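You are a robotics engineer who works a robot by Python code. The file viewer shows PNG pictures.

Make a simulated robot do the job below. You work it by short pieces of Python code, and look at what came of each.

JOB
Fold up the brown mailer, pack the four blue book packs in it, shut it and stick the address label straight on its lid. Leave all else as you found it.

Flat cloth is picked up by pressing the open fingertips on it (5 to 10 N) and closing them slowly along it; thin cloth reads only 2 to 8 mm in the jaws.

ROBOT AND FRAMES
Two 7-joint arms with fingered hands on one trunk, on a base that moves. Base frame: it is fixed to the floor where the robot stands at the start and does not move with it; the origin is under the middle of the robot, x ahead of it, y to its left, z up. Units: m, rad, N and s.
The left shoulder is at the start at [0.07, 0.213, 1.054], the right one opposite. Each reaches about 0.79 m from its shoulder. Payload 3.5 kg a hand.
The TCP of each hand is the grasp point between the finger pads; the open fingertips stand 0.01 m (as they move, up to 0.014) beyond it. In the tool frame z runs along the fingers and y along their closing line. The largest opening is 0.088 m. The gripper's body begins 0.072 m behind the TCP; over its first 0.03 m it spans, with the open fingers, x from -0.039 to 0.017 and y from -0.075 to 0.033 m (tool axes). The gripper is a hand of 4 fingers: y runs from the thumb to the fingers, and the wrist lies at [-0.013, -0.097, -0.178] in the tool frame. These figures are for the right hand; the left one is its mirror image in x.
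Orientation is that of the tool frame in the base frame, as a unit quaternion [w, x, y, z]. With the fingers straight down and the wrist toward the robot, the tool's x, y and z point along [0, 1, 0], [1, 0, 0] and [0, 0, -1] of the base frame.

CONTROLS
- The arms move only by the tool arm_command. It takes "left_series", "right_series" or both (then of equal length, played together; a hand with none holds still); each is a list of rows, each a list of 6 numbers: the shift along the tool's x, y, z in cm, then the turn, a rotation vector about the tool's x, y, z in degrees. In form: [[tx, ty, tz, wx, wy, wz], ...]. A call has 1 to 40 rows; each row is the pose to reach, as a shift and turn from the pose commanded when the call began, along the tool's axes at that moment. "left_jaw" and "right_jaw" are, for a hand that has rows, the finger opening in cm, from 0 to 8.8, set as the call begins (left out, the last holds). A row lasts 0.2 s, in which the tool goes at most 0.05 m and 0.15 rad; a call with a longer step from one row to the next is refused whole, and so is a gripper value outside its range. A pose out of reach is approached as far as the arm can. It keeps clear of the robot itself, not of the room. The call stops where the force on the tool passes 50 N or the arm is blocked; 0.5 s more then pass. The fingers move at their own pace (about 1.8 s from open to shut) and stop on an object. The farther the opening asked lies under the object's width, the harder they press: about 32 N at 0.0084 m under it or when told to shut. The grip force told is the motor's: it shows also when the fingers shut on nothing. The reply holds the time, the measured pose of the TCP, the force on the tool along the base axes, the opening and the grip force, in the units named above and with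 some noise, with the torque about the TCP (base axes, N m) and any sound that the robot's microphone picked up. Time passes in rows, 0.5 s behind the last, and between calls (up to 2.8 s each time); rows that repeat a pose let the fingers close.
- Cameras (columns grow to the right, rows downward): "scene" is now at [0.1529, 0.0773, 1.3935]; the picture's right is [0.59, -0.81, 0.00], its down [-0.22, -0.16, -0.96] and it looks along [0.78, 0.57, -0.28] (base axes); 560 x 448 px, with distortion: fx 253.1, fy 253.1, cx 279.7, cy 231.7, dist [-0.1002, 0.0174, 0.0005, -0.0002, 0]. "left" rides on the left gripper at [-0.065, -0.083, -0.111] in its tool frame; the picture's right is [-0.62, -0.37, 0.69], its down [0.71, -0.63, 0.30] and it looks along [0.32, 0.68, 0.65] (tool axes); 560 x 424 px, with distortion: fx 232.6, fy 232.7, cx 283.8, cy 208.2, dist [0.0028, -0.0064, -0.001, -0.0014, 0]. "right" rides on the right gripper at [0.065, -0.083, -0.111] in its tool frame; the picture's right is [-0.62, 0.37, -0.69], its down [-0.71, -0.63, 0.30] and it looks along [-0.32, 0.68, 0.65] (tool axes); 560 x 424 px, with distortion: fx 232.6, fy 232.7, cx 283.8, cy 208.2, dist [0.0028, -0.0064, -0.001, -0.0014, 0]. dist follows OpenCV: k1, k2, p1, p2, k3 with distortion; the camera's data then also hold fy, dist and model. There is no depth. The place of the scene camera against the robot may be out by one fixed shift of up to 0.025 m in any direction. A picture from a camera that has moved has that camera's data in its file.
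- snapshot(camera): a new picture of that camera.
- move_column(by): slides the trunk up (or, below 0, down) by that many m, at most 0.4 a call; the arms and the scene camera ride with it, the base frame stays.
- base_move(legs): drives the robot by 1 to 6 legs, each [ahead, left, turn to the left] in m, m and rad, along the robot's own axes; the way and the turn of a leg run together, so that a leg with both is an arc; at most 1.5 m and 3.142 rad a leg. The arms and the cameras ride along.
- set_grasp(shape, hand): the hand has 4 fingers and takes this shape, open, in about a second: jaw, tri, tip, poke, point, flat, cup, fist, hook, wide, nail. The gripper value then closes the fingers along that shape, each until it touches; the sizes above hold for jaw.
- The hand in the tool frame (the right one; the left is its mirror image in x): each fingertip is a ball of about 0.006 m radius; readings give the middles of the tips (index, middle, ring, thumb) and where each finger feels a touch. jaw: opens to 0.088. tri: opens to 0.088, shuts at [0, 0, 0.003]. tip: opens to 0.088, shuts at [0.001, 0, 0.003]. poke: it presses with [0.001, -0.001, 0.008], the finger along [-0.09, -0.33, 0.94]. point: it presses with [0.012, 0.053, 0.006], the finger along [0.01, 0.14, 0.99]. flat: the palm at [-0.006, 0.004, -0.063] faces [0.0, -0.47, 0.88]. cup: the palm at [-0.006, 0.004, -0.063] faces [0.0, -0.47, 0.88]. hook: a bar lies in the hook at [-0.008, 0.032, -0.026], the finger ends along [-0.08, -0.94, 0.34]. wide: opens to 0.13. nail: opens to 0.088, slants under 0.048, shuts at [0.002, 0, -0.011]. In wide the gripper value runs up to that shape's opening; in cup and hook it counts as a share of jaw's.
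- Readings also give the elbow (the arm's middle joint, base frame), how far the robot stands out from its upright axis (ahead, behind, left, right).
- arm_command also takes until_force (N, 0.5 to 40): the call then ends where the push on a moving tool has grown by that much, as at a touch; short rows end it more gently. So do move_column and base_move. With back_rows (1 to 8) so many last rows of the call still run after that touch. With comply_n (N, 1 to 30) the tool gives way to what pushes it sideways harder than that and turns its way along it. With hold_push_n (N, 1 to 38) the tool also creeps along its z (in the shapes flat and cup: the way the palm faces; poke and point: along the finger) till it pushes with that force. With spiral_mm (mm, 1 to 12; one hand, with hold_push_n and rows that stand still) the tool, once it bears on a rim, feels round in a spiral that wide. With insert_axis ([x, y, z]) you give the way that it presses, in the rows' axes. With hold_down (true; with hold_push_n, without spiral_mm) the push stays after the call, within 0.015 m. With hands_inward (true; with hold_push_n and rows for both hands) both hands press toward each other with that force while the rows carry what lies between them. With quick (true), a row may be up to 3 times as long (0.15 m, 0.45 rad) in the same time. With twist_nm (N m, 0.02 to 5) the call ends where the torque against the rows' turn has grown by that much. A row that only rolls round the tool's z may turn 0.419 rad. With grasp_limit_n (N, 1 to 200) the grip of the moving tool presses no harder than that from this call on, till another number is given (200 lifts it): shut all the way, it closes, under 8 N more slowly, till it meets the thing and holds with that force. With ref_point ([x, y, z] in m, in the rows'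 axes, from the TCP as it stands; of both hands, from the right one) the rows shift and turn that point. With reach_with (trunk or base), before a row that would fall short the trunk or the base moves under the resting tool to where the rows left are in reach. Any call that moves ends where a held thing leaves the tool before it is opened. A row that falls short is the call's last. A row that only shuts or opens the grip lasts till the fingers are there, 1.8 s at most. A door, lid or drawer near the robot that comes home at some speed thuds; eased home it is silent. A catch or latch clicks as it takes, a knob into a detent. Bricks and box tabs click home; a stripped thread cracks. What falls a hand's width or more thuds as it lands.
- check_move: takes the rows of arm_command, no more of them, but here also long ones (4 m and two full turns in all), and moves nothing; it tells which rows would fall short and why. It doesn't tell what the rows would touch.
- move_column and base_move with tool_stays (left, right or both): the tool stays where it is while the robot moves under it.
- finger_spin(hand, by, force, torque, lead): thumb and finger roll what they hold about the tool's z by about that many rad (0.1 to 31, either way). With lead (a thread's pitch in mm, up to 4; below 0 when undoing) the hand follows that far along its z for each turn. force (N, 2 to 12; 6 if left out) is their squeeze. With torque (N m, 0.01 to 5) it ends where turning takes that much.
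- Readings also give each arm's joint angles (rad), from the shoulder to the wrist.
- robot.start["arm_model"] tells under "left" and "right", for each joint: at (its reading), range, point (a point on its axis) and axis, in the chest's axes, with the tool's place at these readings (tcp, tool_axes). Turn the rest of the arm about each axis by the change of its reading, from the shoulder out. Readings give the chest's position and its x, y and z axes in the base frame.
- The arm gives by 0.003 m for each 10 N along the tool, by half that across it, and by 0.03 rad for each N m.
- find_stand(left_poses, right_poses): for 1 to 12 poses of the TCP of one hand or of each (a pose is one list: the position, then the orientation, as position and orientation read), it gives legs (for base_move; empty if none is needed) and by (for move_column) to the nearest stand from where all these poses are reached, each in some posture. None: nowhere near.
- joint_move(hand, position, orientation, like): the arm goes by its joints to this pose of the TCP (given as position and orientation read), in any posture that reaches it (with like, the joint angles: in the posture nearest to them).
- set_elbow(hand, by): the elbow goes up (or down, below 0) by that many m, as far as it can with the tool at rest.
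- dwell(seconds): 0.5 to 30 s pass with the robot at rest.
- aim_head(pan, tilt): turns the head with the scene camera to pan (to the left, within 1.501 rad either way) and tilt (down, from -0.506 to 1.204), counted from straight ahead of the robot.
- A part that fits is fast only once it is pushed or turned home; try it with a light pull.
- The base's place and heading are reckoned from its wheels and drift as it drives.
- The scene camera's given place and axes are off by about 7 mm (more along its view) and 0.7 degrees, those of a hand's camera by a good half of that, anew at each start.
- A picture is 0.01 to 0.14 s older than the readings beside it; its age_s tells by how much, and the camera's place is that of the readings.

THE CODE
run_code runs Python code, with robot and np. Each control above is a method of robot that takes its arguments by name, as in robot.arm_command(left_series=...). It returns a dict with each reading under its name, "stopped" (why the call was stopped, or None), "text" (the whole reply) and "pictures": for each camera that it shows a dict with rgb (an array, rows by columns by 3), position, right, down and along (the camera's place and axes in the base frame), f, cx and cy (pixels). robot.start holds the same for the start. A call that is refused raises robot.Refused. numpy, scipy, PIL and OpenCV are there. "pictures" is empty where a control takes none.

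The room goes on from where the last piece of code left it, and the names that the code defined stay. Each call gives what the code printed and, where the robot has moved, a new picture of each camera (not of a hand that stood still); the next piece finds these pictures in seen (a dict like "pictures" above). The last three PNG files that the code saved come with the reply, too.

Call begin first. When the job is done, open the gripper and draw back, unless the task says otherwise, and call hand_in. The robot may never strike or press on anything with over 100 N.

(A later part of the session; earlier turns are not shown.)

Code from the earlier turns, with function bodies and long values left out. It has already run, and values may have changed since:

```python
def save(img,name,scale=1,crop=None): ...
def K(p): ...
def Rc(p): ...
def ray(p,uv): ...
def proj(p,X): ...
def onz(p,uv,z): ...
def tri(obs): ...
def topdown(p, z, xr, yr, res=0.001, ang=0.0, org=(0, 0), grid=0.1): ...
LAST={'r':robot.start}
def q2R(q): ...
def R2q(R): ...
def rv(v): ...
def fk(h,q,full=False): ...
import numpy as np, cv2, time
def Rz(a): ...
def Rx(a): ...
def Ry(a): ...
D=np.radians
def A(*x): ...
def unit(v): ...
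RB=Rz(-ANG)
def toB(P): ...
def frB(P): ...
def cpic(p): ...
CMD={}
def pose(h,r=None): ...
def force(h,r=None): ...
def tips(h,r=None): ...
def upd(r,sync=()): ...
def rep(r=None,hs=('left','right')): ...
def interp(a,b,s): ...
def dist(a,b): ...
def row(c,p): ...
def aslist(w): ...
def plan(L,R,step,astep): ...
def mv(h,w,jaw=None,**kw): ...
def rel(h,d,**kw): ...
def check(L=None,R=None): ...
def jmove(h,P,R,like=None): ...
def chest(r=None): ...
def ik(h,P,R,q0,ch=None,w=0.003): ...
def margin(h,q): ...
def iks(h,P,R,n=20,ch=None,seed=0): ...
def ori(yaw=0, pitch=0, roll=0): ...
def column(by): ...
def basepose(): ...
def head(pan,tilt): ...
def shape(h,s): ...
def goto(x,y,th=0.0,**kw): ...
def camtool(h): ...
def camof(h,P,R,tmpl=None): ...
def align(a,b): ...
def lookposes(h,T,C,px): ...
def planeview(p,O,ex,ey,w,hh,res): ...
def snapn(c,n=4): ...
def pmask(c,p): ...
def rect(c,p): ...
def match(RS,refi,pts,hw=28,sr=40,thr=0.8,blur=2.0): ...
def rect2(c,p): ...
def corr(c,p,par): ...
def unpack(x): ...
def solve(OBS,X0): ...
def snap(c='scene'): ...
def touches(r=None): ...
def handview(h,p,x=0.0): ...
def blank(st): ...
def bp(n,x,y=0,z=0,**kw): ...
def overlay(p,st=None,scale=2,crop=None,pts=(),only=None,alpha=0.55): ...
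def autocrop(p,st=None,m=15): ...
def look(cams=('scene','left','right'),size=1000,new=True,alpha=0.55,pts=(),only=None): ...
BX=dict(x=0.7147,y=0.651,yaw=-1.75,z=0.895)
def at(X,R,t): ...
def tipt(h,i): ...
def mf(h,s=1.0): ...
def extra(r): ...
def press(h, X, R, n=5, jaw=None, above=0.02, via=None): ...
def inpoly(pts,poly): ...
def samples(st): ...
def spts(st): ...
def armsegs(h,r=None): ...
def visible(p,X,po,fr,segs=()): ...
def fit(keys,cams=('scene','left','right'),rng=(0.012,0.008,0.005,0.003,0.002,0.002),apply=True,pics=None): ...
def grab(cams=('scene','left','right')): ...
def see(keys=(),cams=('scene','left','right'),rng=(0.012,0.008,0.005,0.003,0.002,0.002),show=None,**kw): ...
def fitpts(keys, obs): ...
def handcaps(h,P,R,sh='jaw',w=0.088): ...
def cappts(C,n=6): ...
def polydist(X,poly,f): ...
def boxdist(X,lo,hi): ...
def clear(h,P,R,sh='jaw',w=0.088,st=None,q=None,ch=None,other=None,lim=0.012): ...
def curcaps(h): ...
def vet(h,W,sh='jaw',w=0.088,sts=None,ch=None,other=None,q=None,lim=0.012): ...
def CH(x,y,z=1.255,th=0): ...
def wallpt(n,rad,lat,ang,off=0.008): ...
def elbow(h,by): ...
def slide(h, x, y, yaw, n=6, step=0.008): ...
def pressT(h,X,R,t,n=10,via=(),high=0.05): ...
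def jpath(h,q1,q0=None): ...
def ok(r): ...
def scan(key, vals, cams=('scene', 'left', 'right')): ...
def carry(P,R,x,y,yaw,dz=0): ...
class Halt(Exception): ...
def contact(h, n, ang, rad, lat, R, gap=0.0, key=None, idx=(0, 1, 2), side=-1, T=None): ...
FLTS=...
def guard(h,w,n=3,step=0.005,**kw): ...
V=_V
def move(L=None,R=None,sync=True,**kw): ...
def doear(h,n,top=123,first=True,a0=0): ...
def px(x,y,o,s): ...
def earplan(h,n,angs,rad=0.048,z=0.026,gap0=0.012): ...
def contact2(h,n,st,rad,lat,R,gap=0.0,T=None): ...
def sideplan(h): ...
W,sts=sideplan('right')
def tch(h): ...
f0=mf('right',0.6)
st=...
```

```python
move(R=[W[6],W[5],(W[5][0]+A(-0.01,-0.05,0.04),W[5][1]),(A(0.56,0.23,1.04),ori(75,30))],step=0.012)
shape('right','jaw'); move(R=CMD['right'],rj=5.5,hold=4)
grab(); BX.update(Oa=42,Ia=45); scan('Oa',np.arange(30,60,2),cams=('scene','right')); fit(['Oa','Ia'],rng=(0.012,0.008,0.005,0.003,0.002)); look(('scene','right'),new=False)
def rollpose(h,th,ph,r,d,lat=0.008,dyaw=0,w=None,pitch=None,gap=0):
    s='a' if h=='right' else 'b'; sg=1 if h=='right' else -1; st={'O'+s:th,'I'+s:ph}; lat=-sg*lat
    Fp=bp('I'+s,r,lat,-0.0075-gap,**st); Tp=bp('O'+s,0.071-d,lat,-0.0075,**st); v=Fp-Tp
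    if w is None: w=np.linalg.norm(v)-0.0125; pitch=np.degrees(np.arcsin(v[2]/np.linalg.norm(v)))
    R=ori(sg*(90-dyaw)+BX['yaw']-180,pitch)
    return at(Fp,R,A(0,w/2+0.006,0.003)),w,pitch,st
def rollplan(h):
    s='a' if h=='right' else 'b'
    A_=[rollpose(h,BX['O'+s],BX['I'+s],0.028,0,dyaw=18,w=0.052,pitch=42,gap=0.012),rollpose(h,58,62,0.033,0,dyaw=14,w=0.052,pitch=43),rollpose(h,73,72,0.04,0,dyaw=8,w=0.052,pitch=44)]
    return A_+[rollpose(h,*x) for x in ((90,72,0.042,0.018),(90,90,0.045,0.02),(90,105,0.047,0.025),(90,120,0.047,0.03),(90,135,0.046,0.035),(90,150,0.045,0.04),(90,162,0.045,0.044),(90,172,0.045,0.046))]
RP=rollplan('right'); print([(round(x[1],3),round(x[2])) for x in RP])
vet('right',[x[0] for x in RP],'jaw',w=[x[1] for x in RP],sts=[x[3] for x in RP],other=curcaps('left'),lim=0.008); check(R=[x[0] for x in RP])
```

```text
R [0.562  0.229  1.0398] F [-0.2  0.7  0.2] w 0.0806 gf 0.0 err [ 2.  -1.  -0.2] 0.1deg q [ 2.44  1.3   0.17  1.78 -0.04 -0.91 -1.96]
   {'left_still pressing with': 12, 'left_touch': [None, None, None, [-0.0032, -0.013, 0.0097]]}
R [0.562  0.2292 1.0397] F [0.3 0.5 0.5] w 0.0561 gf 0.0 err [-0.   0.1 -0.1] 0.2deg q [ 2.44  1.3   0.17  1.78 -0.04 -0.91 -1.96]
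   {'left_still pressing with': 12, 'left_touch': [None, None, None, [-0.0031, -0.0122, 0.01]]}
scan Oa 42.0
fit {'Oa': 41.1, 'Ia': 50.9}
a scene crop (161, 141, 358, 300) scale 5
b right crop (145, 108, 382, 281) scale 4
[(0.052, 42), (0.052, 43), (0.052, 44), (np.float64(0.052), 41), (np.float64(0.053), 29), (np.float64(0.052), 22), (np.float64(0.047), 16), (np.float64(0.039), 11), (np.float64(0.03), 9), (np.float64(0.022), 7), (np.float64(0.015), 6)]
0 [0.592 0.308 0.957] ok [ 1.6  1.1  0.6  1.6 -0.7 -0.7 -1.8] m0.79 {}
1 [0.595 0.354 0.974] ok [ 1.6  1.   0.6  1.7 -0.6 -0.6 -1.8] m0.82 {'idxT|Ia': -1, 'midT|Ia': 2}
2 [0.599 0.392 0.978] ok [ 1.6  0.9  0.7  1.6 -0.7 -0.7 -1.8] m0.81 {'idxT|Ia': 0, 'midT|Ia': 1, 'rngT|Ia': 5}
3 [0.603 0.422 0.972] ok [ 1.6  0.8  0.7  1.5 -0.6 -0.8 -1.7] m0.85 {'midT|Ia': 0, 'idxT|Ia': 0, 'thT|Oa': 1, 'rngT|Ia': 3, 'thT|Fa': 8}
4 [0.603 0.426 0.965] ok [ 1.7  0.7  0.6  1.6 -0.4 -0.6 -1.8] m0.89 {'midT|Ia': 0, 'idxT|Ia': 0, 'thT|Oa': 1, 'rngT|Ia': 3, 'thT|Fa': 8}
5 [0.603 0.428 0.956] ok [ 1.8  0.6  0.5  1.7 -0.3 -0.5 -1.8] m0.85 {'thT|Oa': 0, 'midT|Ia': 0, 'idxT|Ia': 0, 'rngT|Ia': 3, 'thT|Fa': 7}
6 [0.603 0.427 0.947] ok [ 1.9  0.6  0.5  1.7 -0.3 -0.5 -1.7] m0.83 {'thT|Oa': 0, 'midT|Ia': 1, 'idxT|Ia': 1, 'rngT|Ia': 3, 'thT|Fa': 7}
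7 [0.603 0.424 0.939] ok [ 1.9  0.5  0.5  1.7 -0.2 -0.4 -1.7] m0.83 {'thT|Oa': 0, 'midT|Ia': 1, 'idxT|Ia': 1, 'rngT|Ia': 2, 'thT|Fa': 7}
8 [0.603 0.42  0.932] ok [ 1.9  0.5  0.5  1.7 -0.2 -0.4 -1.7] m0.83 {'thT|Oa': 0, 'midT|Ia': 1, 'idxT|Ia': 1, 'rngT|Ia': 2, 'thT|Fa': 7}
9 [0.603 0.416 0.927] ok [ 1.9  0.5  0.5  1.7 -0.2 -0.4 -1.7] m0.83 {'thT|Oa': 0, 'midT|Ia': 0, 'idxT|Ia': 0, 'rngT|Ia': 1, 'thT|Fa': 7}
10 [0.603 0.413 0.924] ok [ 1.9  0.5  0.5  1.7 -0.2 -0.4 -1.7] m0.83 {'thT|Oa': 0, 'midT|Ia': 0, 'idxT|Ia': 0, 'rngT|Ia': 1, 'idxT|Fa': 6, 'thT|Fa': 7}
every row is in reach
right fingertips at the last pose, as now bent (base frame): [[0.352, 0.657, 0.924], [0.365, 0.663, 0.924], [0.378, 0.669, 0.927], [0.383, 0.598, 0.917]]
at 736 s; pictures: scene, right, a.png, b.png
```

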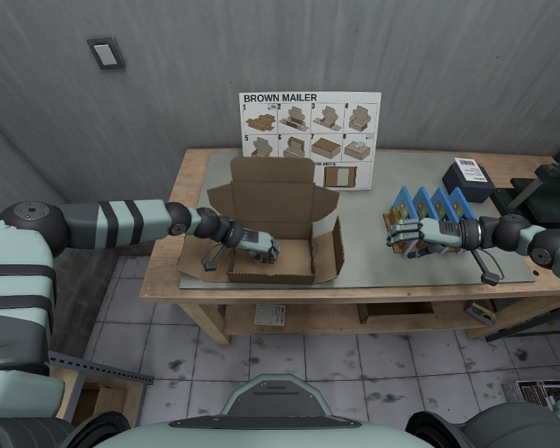

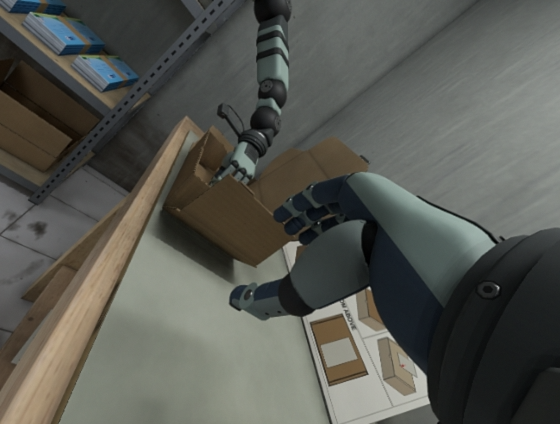

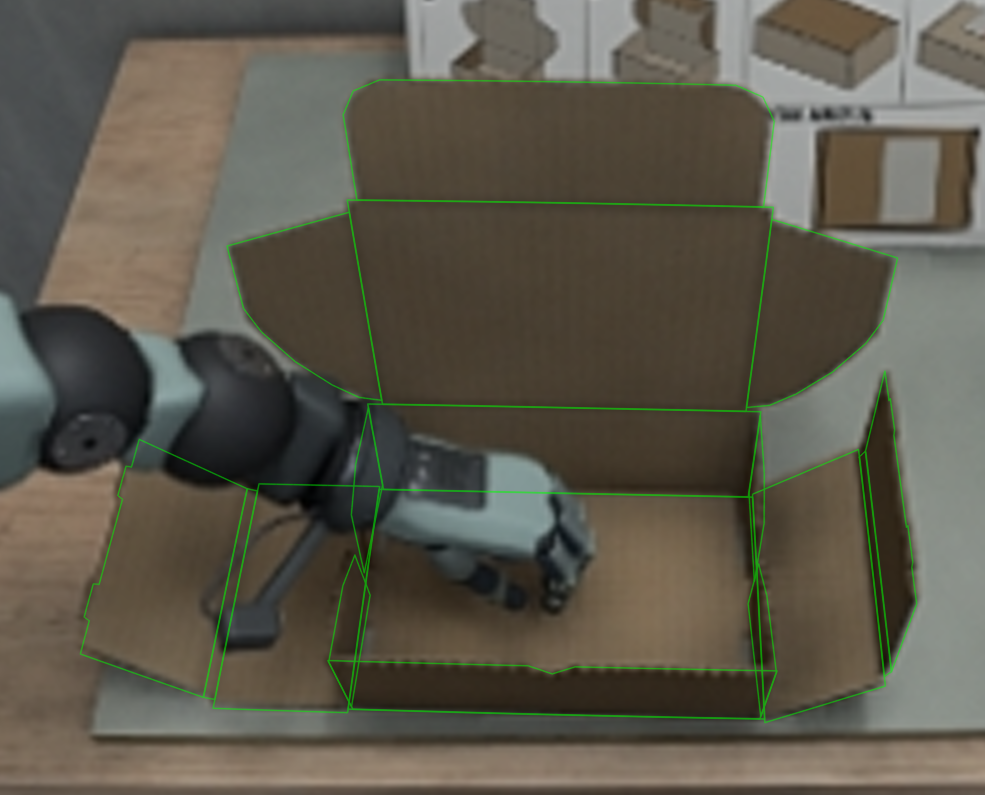

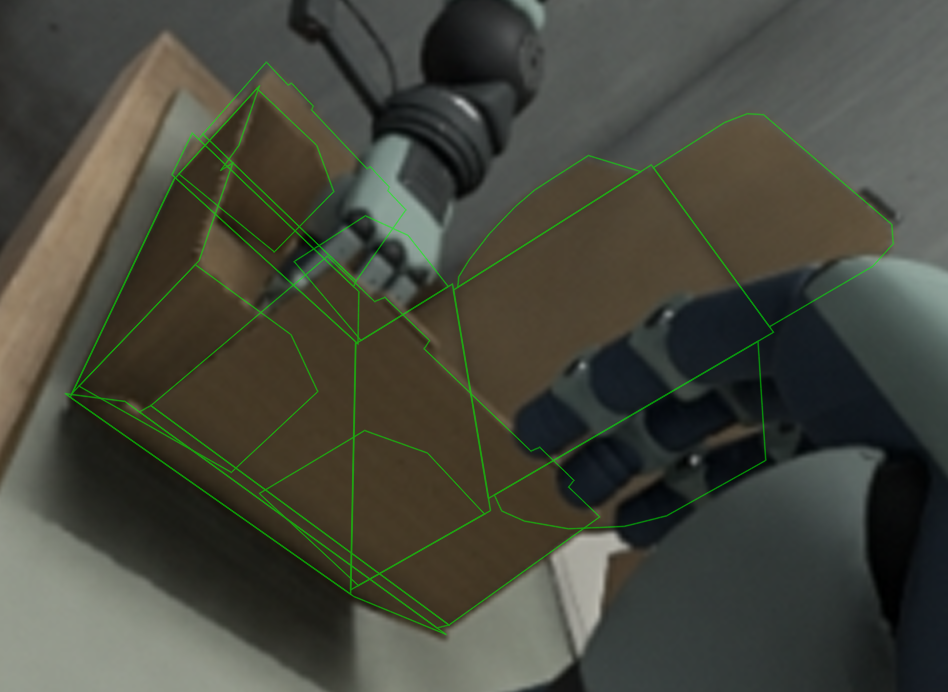

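```python
import inspect
grab()
for c in ('scene','left','right'):
    save(overlay(V[c]) if False else V[c]['rgb'], f'{c}.png', 2)
RP=rollplan('right')
for p,w,pi,st in RP: print(np.round(p[0],3), round(w,3), round(pi,1), st)
print(pose('right'), pose('left'))
```

```text
[0.592 0.308 0.957] 0.052 42 {'Oa': 41.116373308884874, 'Ia': 50.90346975166887}
[0.595 0.354 0.974] 0.052 43 {'Oa': 58, 'Ia': 62}
[0.599 0.392 0.978] 0.052 44 {'Oa': 73, 'Ia': 72}
[0.603 0.422 0.972] 0.052 41.4 {'Oa': 90, 'Ia': 72}
[0.603 0.426 0.965] 0.053 29.2 {'Oa': 90, 'Ia': 90}
[0.603 0.428 0.956] 0.052 21.7 {'Oa': 90, 'Ia': 105}
[0.603 0.427 0.947] 0.047 15.6 {'Oa': 90, 'Ia': 120}
[0.603 0.424 0.939] 0.039 11.2 {'Oa': 90, 'Ia': 135}
[0.603 0.42  0.932] 0.03 8.5 {'Oa': 90, 'Ia': 150}
[0.603 0.416 0.927] 0.022 7.4 {'Oa': 90, 'Ia': 162}
[0.603 0.413 0.924] 0.015 6.1 {'Oa': 90, 'Ia': 172}
(array([0.562 , 0.2292, 1.0397]), array([[-0.9654,  0.2261,  0.1297],
       [ 0.2606,  0.8357,  0.4834],
       [ 0.0009,  0.5005, -0.8658]])) (array([0.6098, 0.5295, 0.9081]), array([[ 1.    , -0.0018,  0.0032],
       [-0.001 , -0.9706, -0.2408],
       [ 0.0035,  0.2407, -0.9706]]))
at 736 s; pictures: scene.png, left.png, right.png
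```

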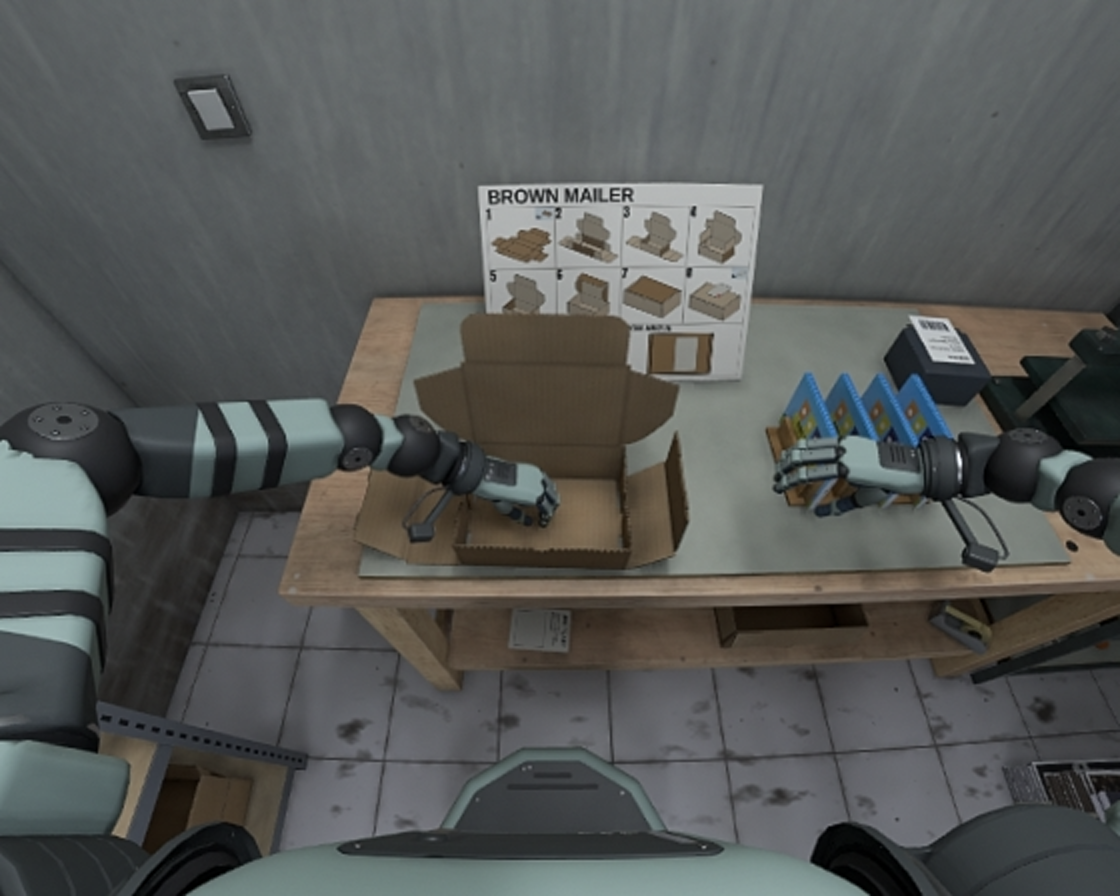

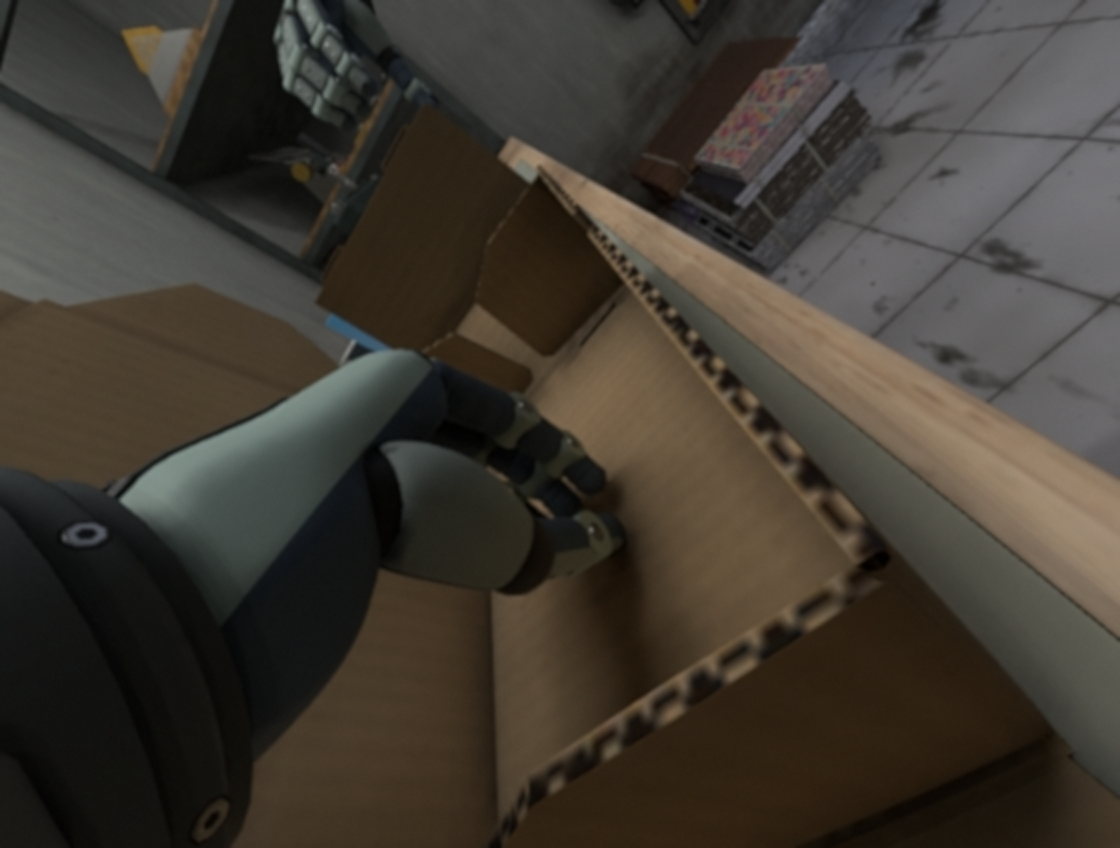

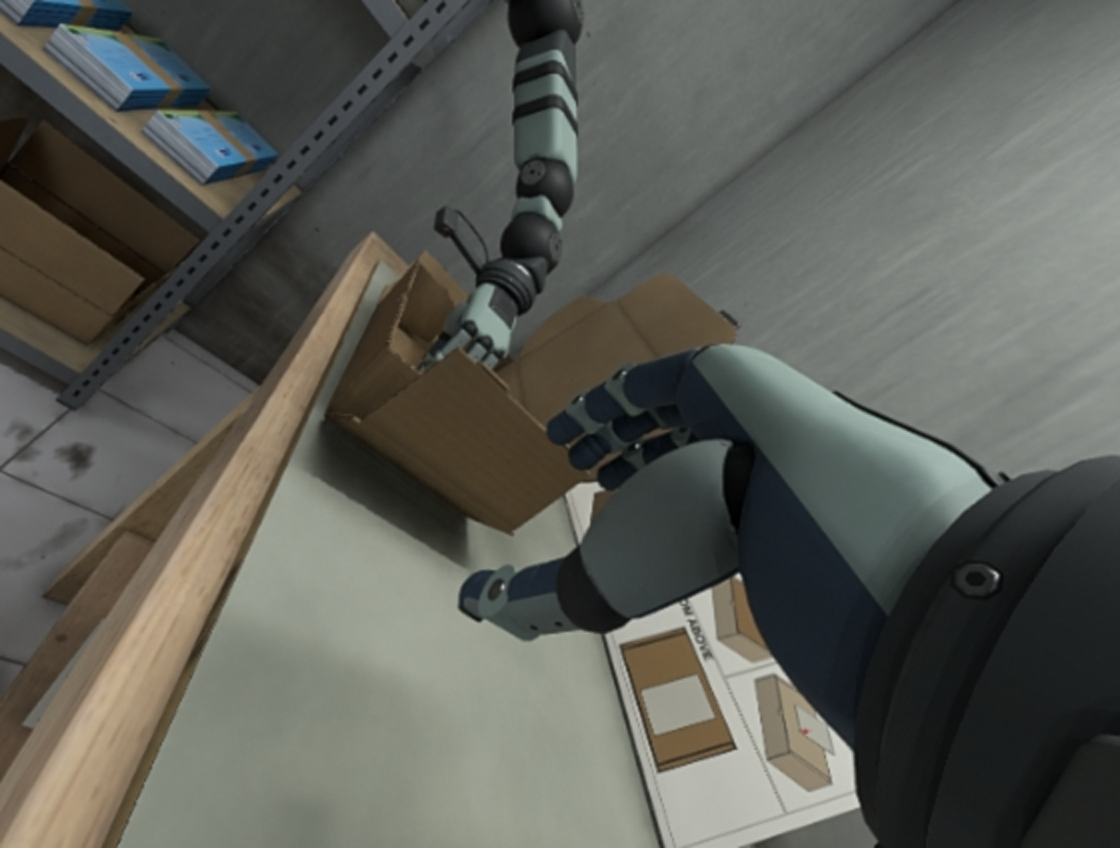

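```python
r=move(R=RP[0][0],rj=5.2,step=0.03,hold=1)
r=move(R=RP[1][0],step=0.012,hold=1)
print(mf('right',0.5))
r=move(R=RP[2][0],step=0.012,hold=1)
print(mf('right',0.5))
```

```text
R [0.5912 0.3089 0.9548] F [ 0.2 -0.8  0.5] w 0.0531 gf 0.1 err [-0.3  0.9 -1.9] 0.4deg q [ 1.55  1.08  0.62  1.62 -0.67 -0.69 -1.8 ]
   {'left_still pressing with': 12, 'left_touch': [None, None, None, [-0.0031, -0.0133, 0.0093]]}
R [0.5951 0.3529 0.9753] F [-1.1 -0.6  1.3] w 0.0522 gf 0.1 err [ 0.2 -1.5  1.4] 0.4deg q [ 1.59  1.01  0.63  1.67 -0.65 -0.64 -1.8 ]
   {'left_still pressing with': 12, 'left_touch': [None, None, None, [-0.0028, -0.0131, 0.0105]], 'right_touch': [[0.0082, 0.0344, 0.0088], None, None, None]}
[-0.2998 -0.5221  0.06  ]
R [0.5989 0.3902 0.9798] F [-0.7 -1.1  1.5] w 0.0537 gf 0.0 err [ 0.2 -1.3  2.2] 0.6deg q [ 1.56  0.9   0.68  1.62 -0.67 -0.68 -1.75]
   {'left_still pressing with': 12, 'left_touch': [None, None, None, [-0.0025, -0.0126, 0.0093]], 'right_touch': [[0.0086, 0.0352, 0.0099], None, None, None]}
[ 0.0772 -0.9196  0.09  ]
at 742 s; pictures: scene, right
```

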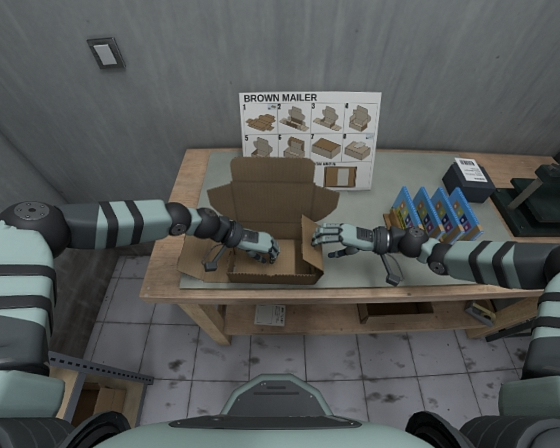

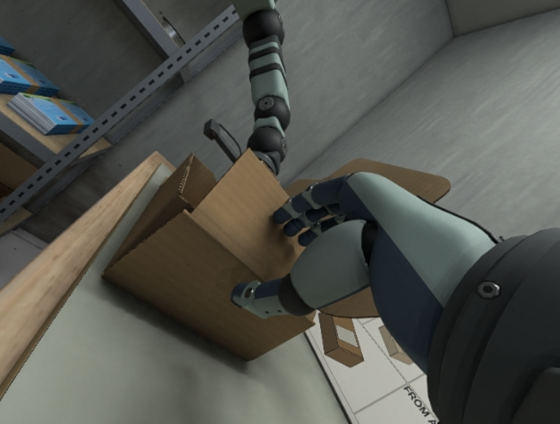

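```python
r=move(R=RP[3][0],step=0.01,hold=1)
print(mf('right',0.5))
BX['Oa']=85;BX['Ia']=70
see(('Oa','Ia'))
print(BX)
save(V['left']['rgb'],'left.png',2)
save(V['scene']['rgb'],'scene.png',4,crop=(200,190,380,310))
save(V['right']['rgb'],'right.png',2)
```

```text
R [0.6026 0.4225 0.975 ] F [ 0.8 -0.6  1.8] w 0.0525 gf 0.1 err [-0.6  0.9  3.1] 0.4deg q [ 1.56  0.76  0.7   1.52 -0.64 -0.76 -1.72]
   {'left_still pressing with': 12, 'left_touch': [None, None, None, [-0.0023, -0.0128, 0.0103]], 'right_touch': [None, [-0.0076, 0.0325, 0.0102], None, None]}
[ 0.4319 -0.4453  0.99  ]
fit {'Oa': 91.0, 'Ia': 64.1}
a scene crop (161, 141, 355, 300) scale 5
b left crop (0, 51, 554, 424) scale 2
c right crop (71, 140, 548, 412) scale 2
{'x': 0.6141588375881736, 'y': 0.5142715504590586, 'yaw': 178.16335980139874, 'z': 0.895, 'Ib': 43.24305341505911, 'Ob': 0, 'Ia': 64.12212720722681, 'Oa': 91.04773909471596, 'B': 83.19229326502239, 'L': 0.6428160034646224, 'T': 0, 'F': 85.17642329304512, 'Bb': 88.51358358013015, 'Fb': 92.59272640969766, 'Ba': 90.58462211000545, 'Fa': 93.97884466586667}
at 744 s; pictures: scene, right, left.png, scene.png, right.png
```

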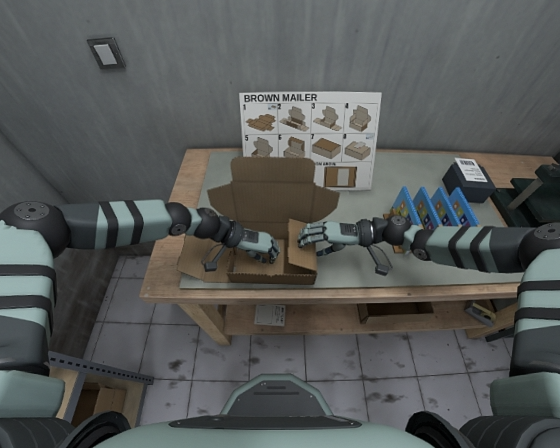

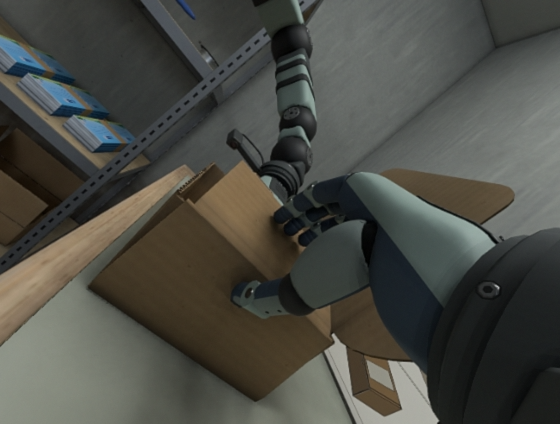

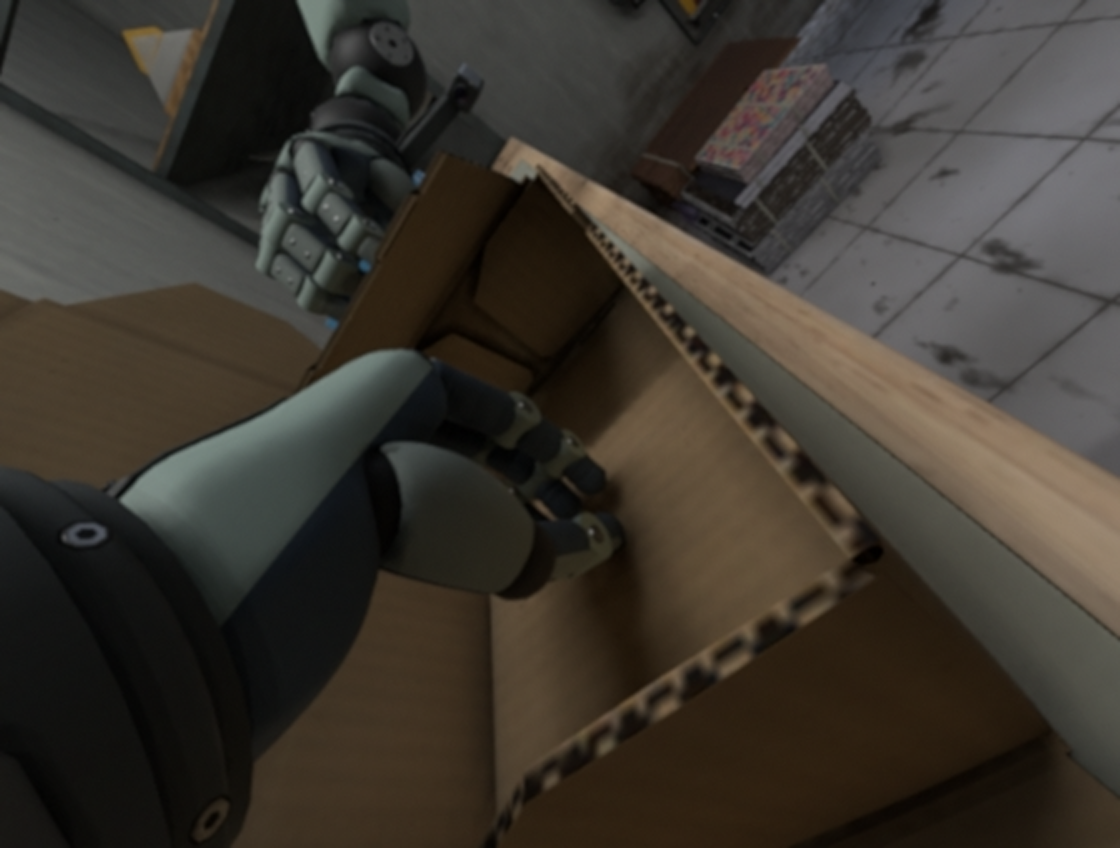

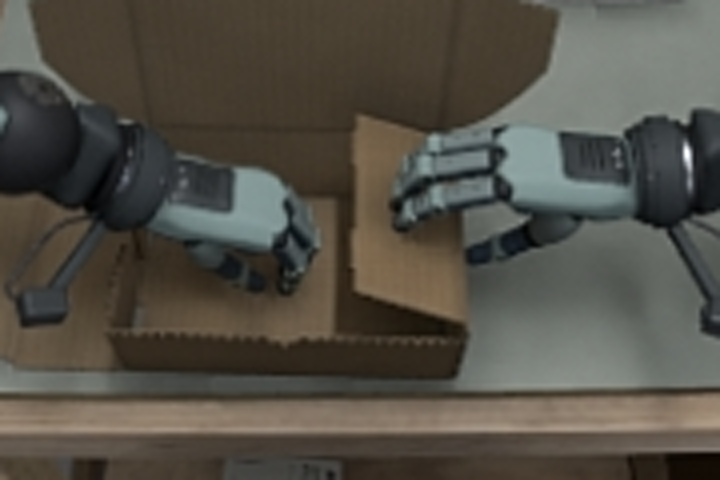

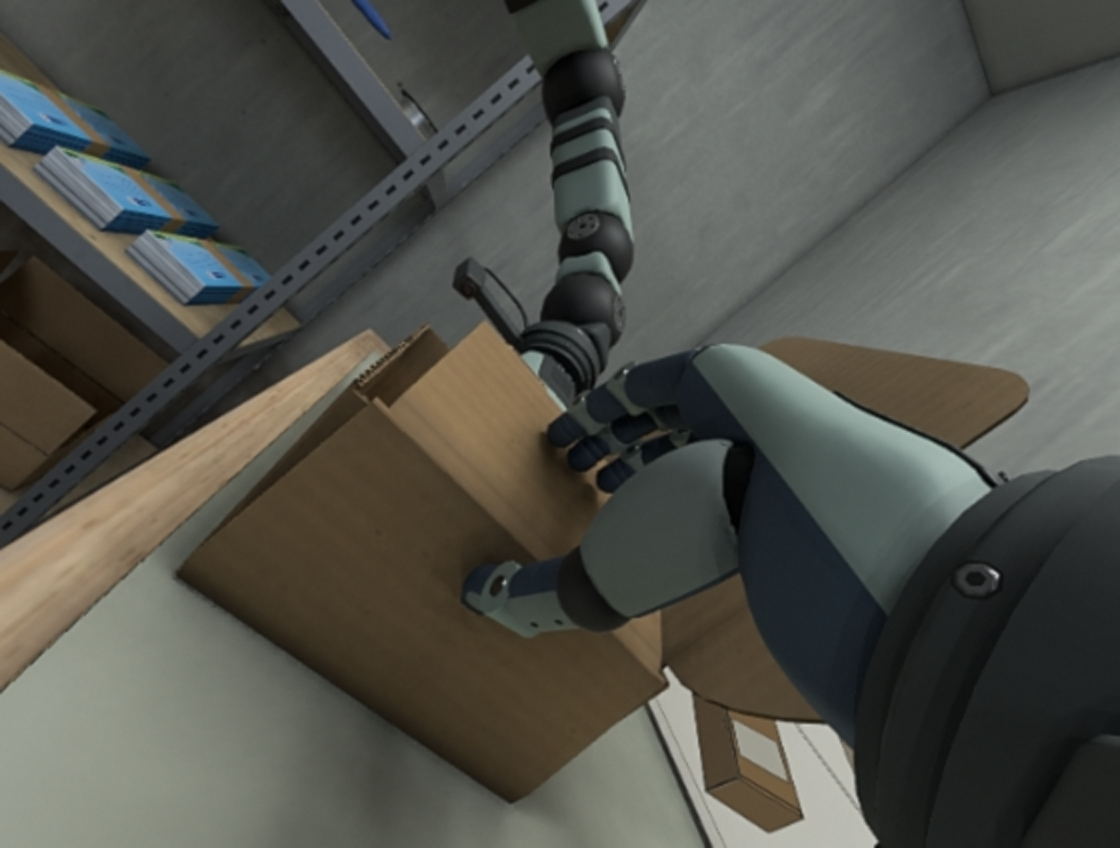

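```python
r=move(R=RP[4][0],step=0.006,astep=0.05,hold=1)
print(mf('right',0.5))
r=move(R=RP[5][0],step=0.006,astep=0.05,hold=1)
print(mf('right',0.5))
BX['Oa']=90;BX['Ia']=100
see(('Oa','Ia'))
save(V['left']['rgb'],'left.png',2)
save(V['scene']['rgb'],'scene.png',4,crop=(200,190,380,310))
save(V['right']['rgb'],'right.png',2)
```

```text
R [0.6035 0.4256 0.9654] F [-0.1 -0.   1.7] w 0.0522 gf 0.0 err [ 0.2 -0.6  0.8] 0.6deg q [ 1.75  0.71  0.6   1.64 -0.42 -0.62 -1.77]
   {'left_still pressing with': 12, 'left_touch': [None, None, None, [-0.0032, -0.0132, 0.01]], 'right_touch': [None, [-0.0088, 0.0318, 0.0095], None, None]}
[-0.5969 -0.4492  1.15  ]
R [0.6028 0.4277 0.9572] F [0.  0.3 1.6] w 0.0525 gf 0.1 err [-0.5 -0.3  1.5] 0.6deg q [ 1.83  0.65  0.55  1.68 -0.32 -0.54 -1.77]
   {'left_still pressing with': 12, 'left_touch': [None, None, None, [-0.0035, -0.013, 0.0102]], 'right_touch': [None, [-0.0086, 0.0321, 0.0106], None, None]}
[-0.017  -0.0362  1.75  ]
fit {'Oa': 91.2, 'Ia': 97.7}
a scene crop (161, 140, 355, 299) scale 5
b left crop (0, 66, 555, 424) scale 2
c right crop (104, 107, 560, 424) scale 2
at 747 s; pictures: scene, right, left.png, scene.png, right.png
```

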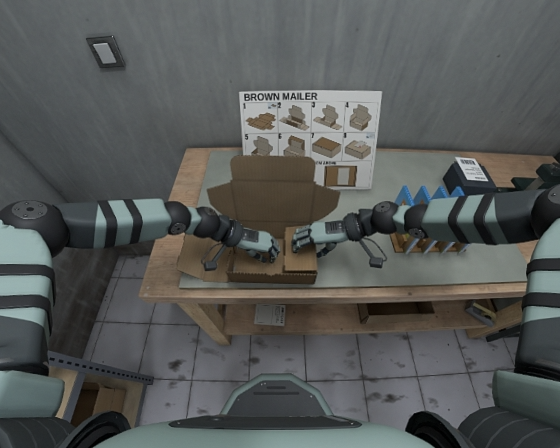

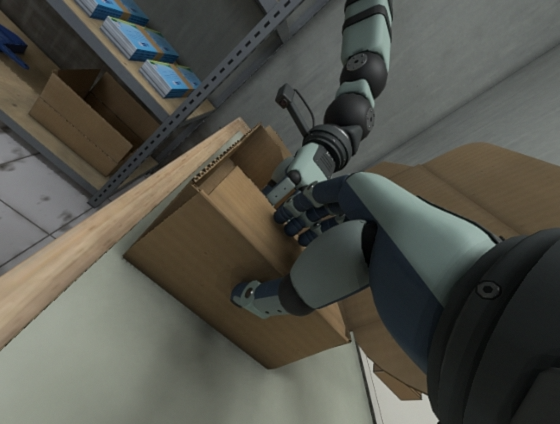

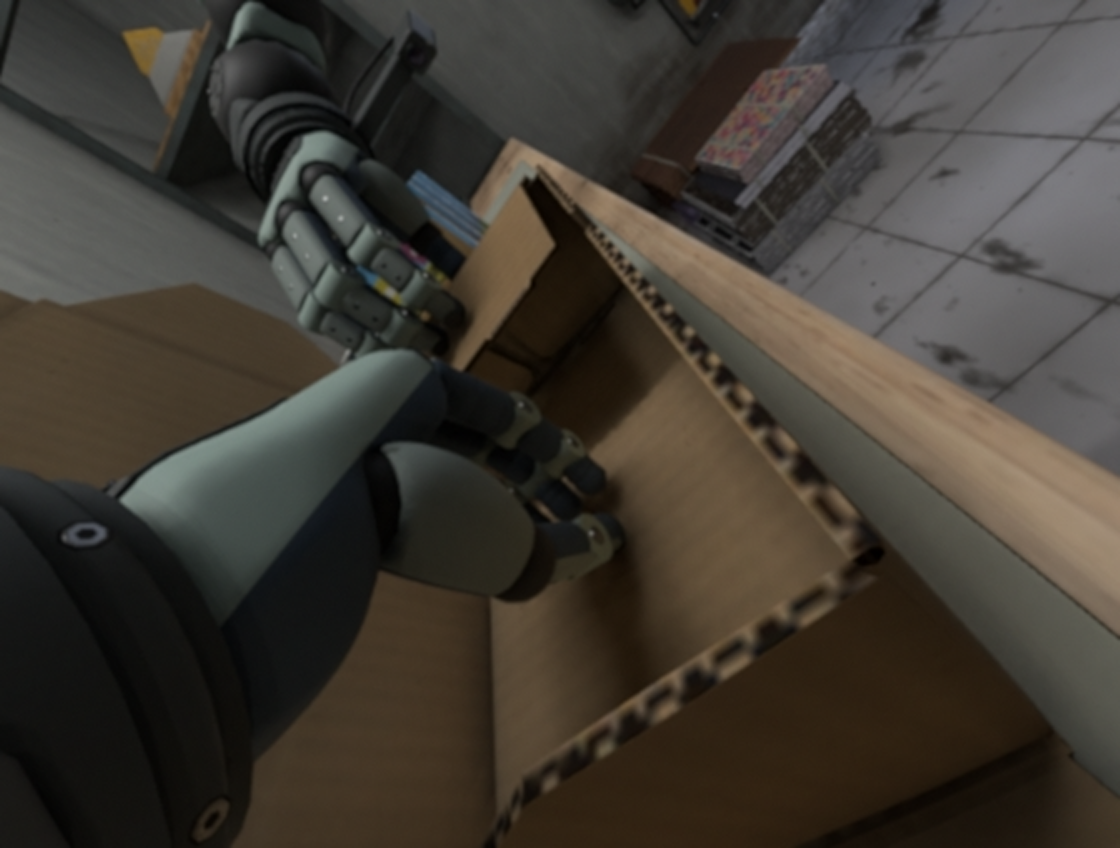

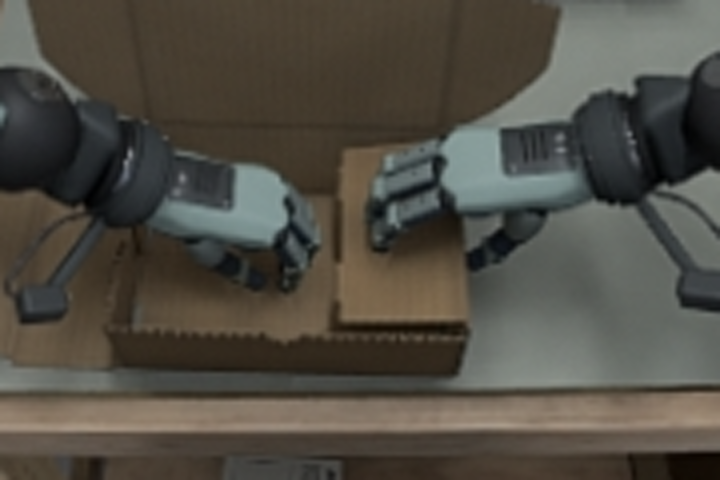

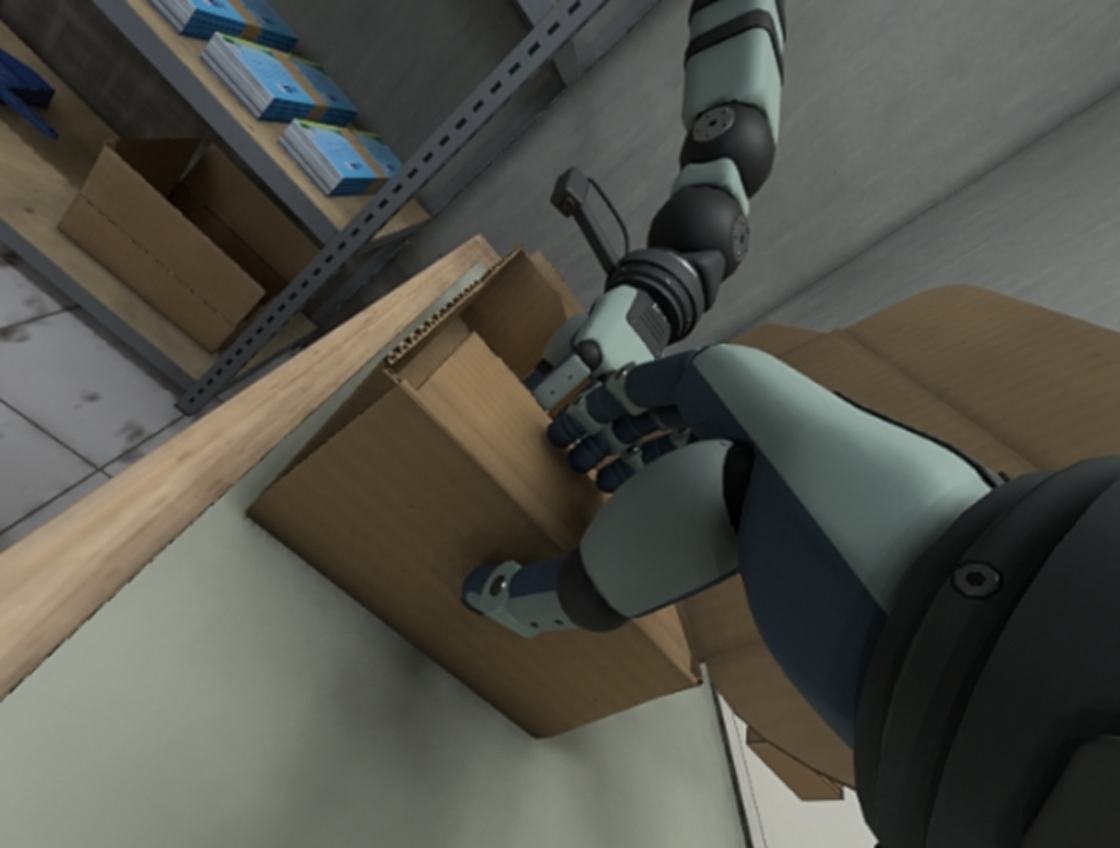

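```python
for i in (6,7,8):
    r=move(R=RP[i][0],rj=round(RP[i][1]*100,1),step=0.006,astep=0.05,hold=1)
print(mf('right',0.5))
BX['Oa']=90;BX['Ia']=145
see(('Oa','Ia'))
save(V['left']['rgb'],'left.png',2)
save(V['scene']['rgb'],'scene.png',4,crop=(200,190,380,310))
save(V['right']['rgb'],'right.png',2)
```

```text
R [0.6027 0.4269 0.9486] F [-0.3 -0.1  2.5] w 0.0464 gf 0.1 err [-0.7 -0.2  1.6] 0.6deg q [ 1.87  0.59  0.52  1.7  -0.25 -0.49 -1.75]
   {'left_still pressing with': 12, 'left_touch': [None, None, None, [-0.0026, -0.013, 0.0106]], 'right_touch': [None, [-0.0101, 0.0294, 0.0101], None, None]}
R [0.6021 0.423  0.9402] F [-0.6 -0.8  3. ] w 0.0375 gf 4.0 err [-1.2 -1.1  1.2] 0.4deg q [ 1.9   0.54  0.49  1.7  -0.2  -0.46 -1.74]
   {'left_still pressing with': 12, 'left_touch': [None, None, None, [-0.0037, -0.0129, 0.0107]], 'right_touch': [[0.0051, 0.0224, 0.0066], [-0.0089, 0.0209, 0.0059], [-0.023, 0.02, 0.0054], [-0.0005, -0.0175, 0.0025]]}
R [0.604  0.4192 0.9341] F [-0.9 -3.4  1.1] w 0.03 gf 6.4 err [ 0.8 -0.8  1.9] 0.3deg q [ 1.91  0.51  0.48  1.69 -0.17 -0.45 -1.74]
   {'left_still pressing with': 12, 'left_touch': [None, None, None, [-0.003, -0.0136, 0.0103]], 'right_touch': [[0.0047, 0.016, 0.0054], [-0.0089, 0.0161, 0.005], None, [-0.0004, -0.0138, 0.0019]]}
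[ 0.0394 -1.5424  2.92  ]
fit {'Oa': 89.6, 'Ia': 141.2}
a scene crop (161, 140, 355, 299) scale 5
b left crop (0, 67, 556, 424) scale 2
c right crop (139, 69, 560, 424) scale 2
at 751 s; pictures: scene, right, left.png, scene.png, right.png
```

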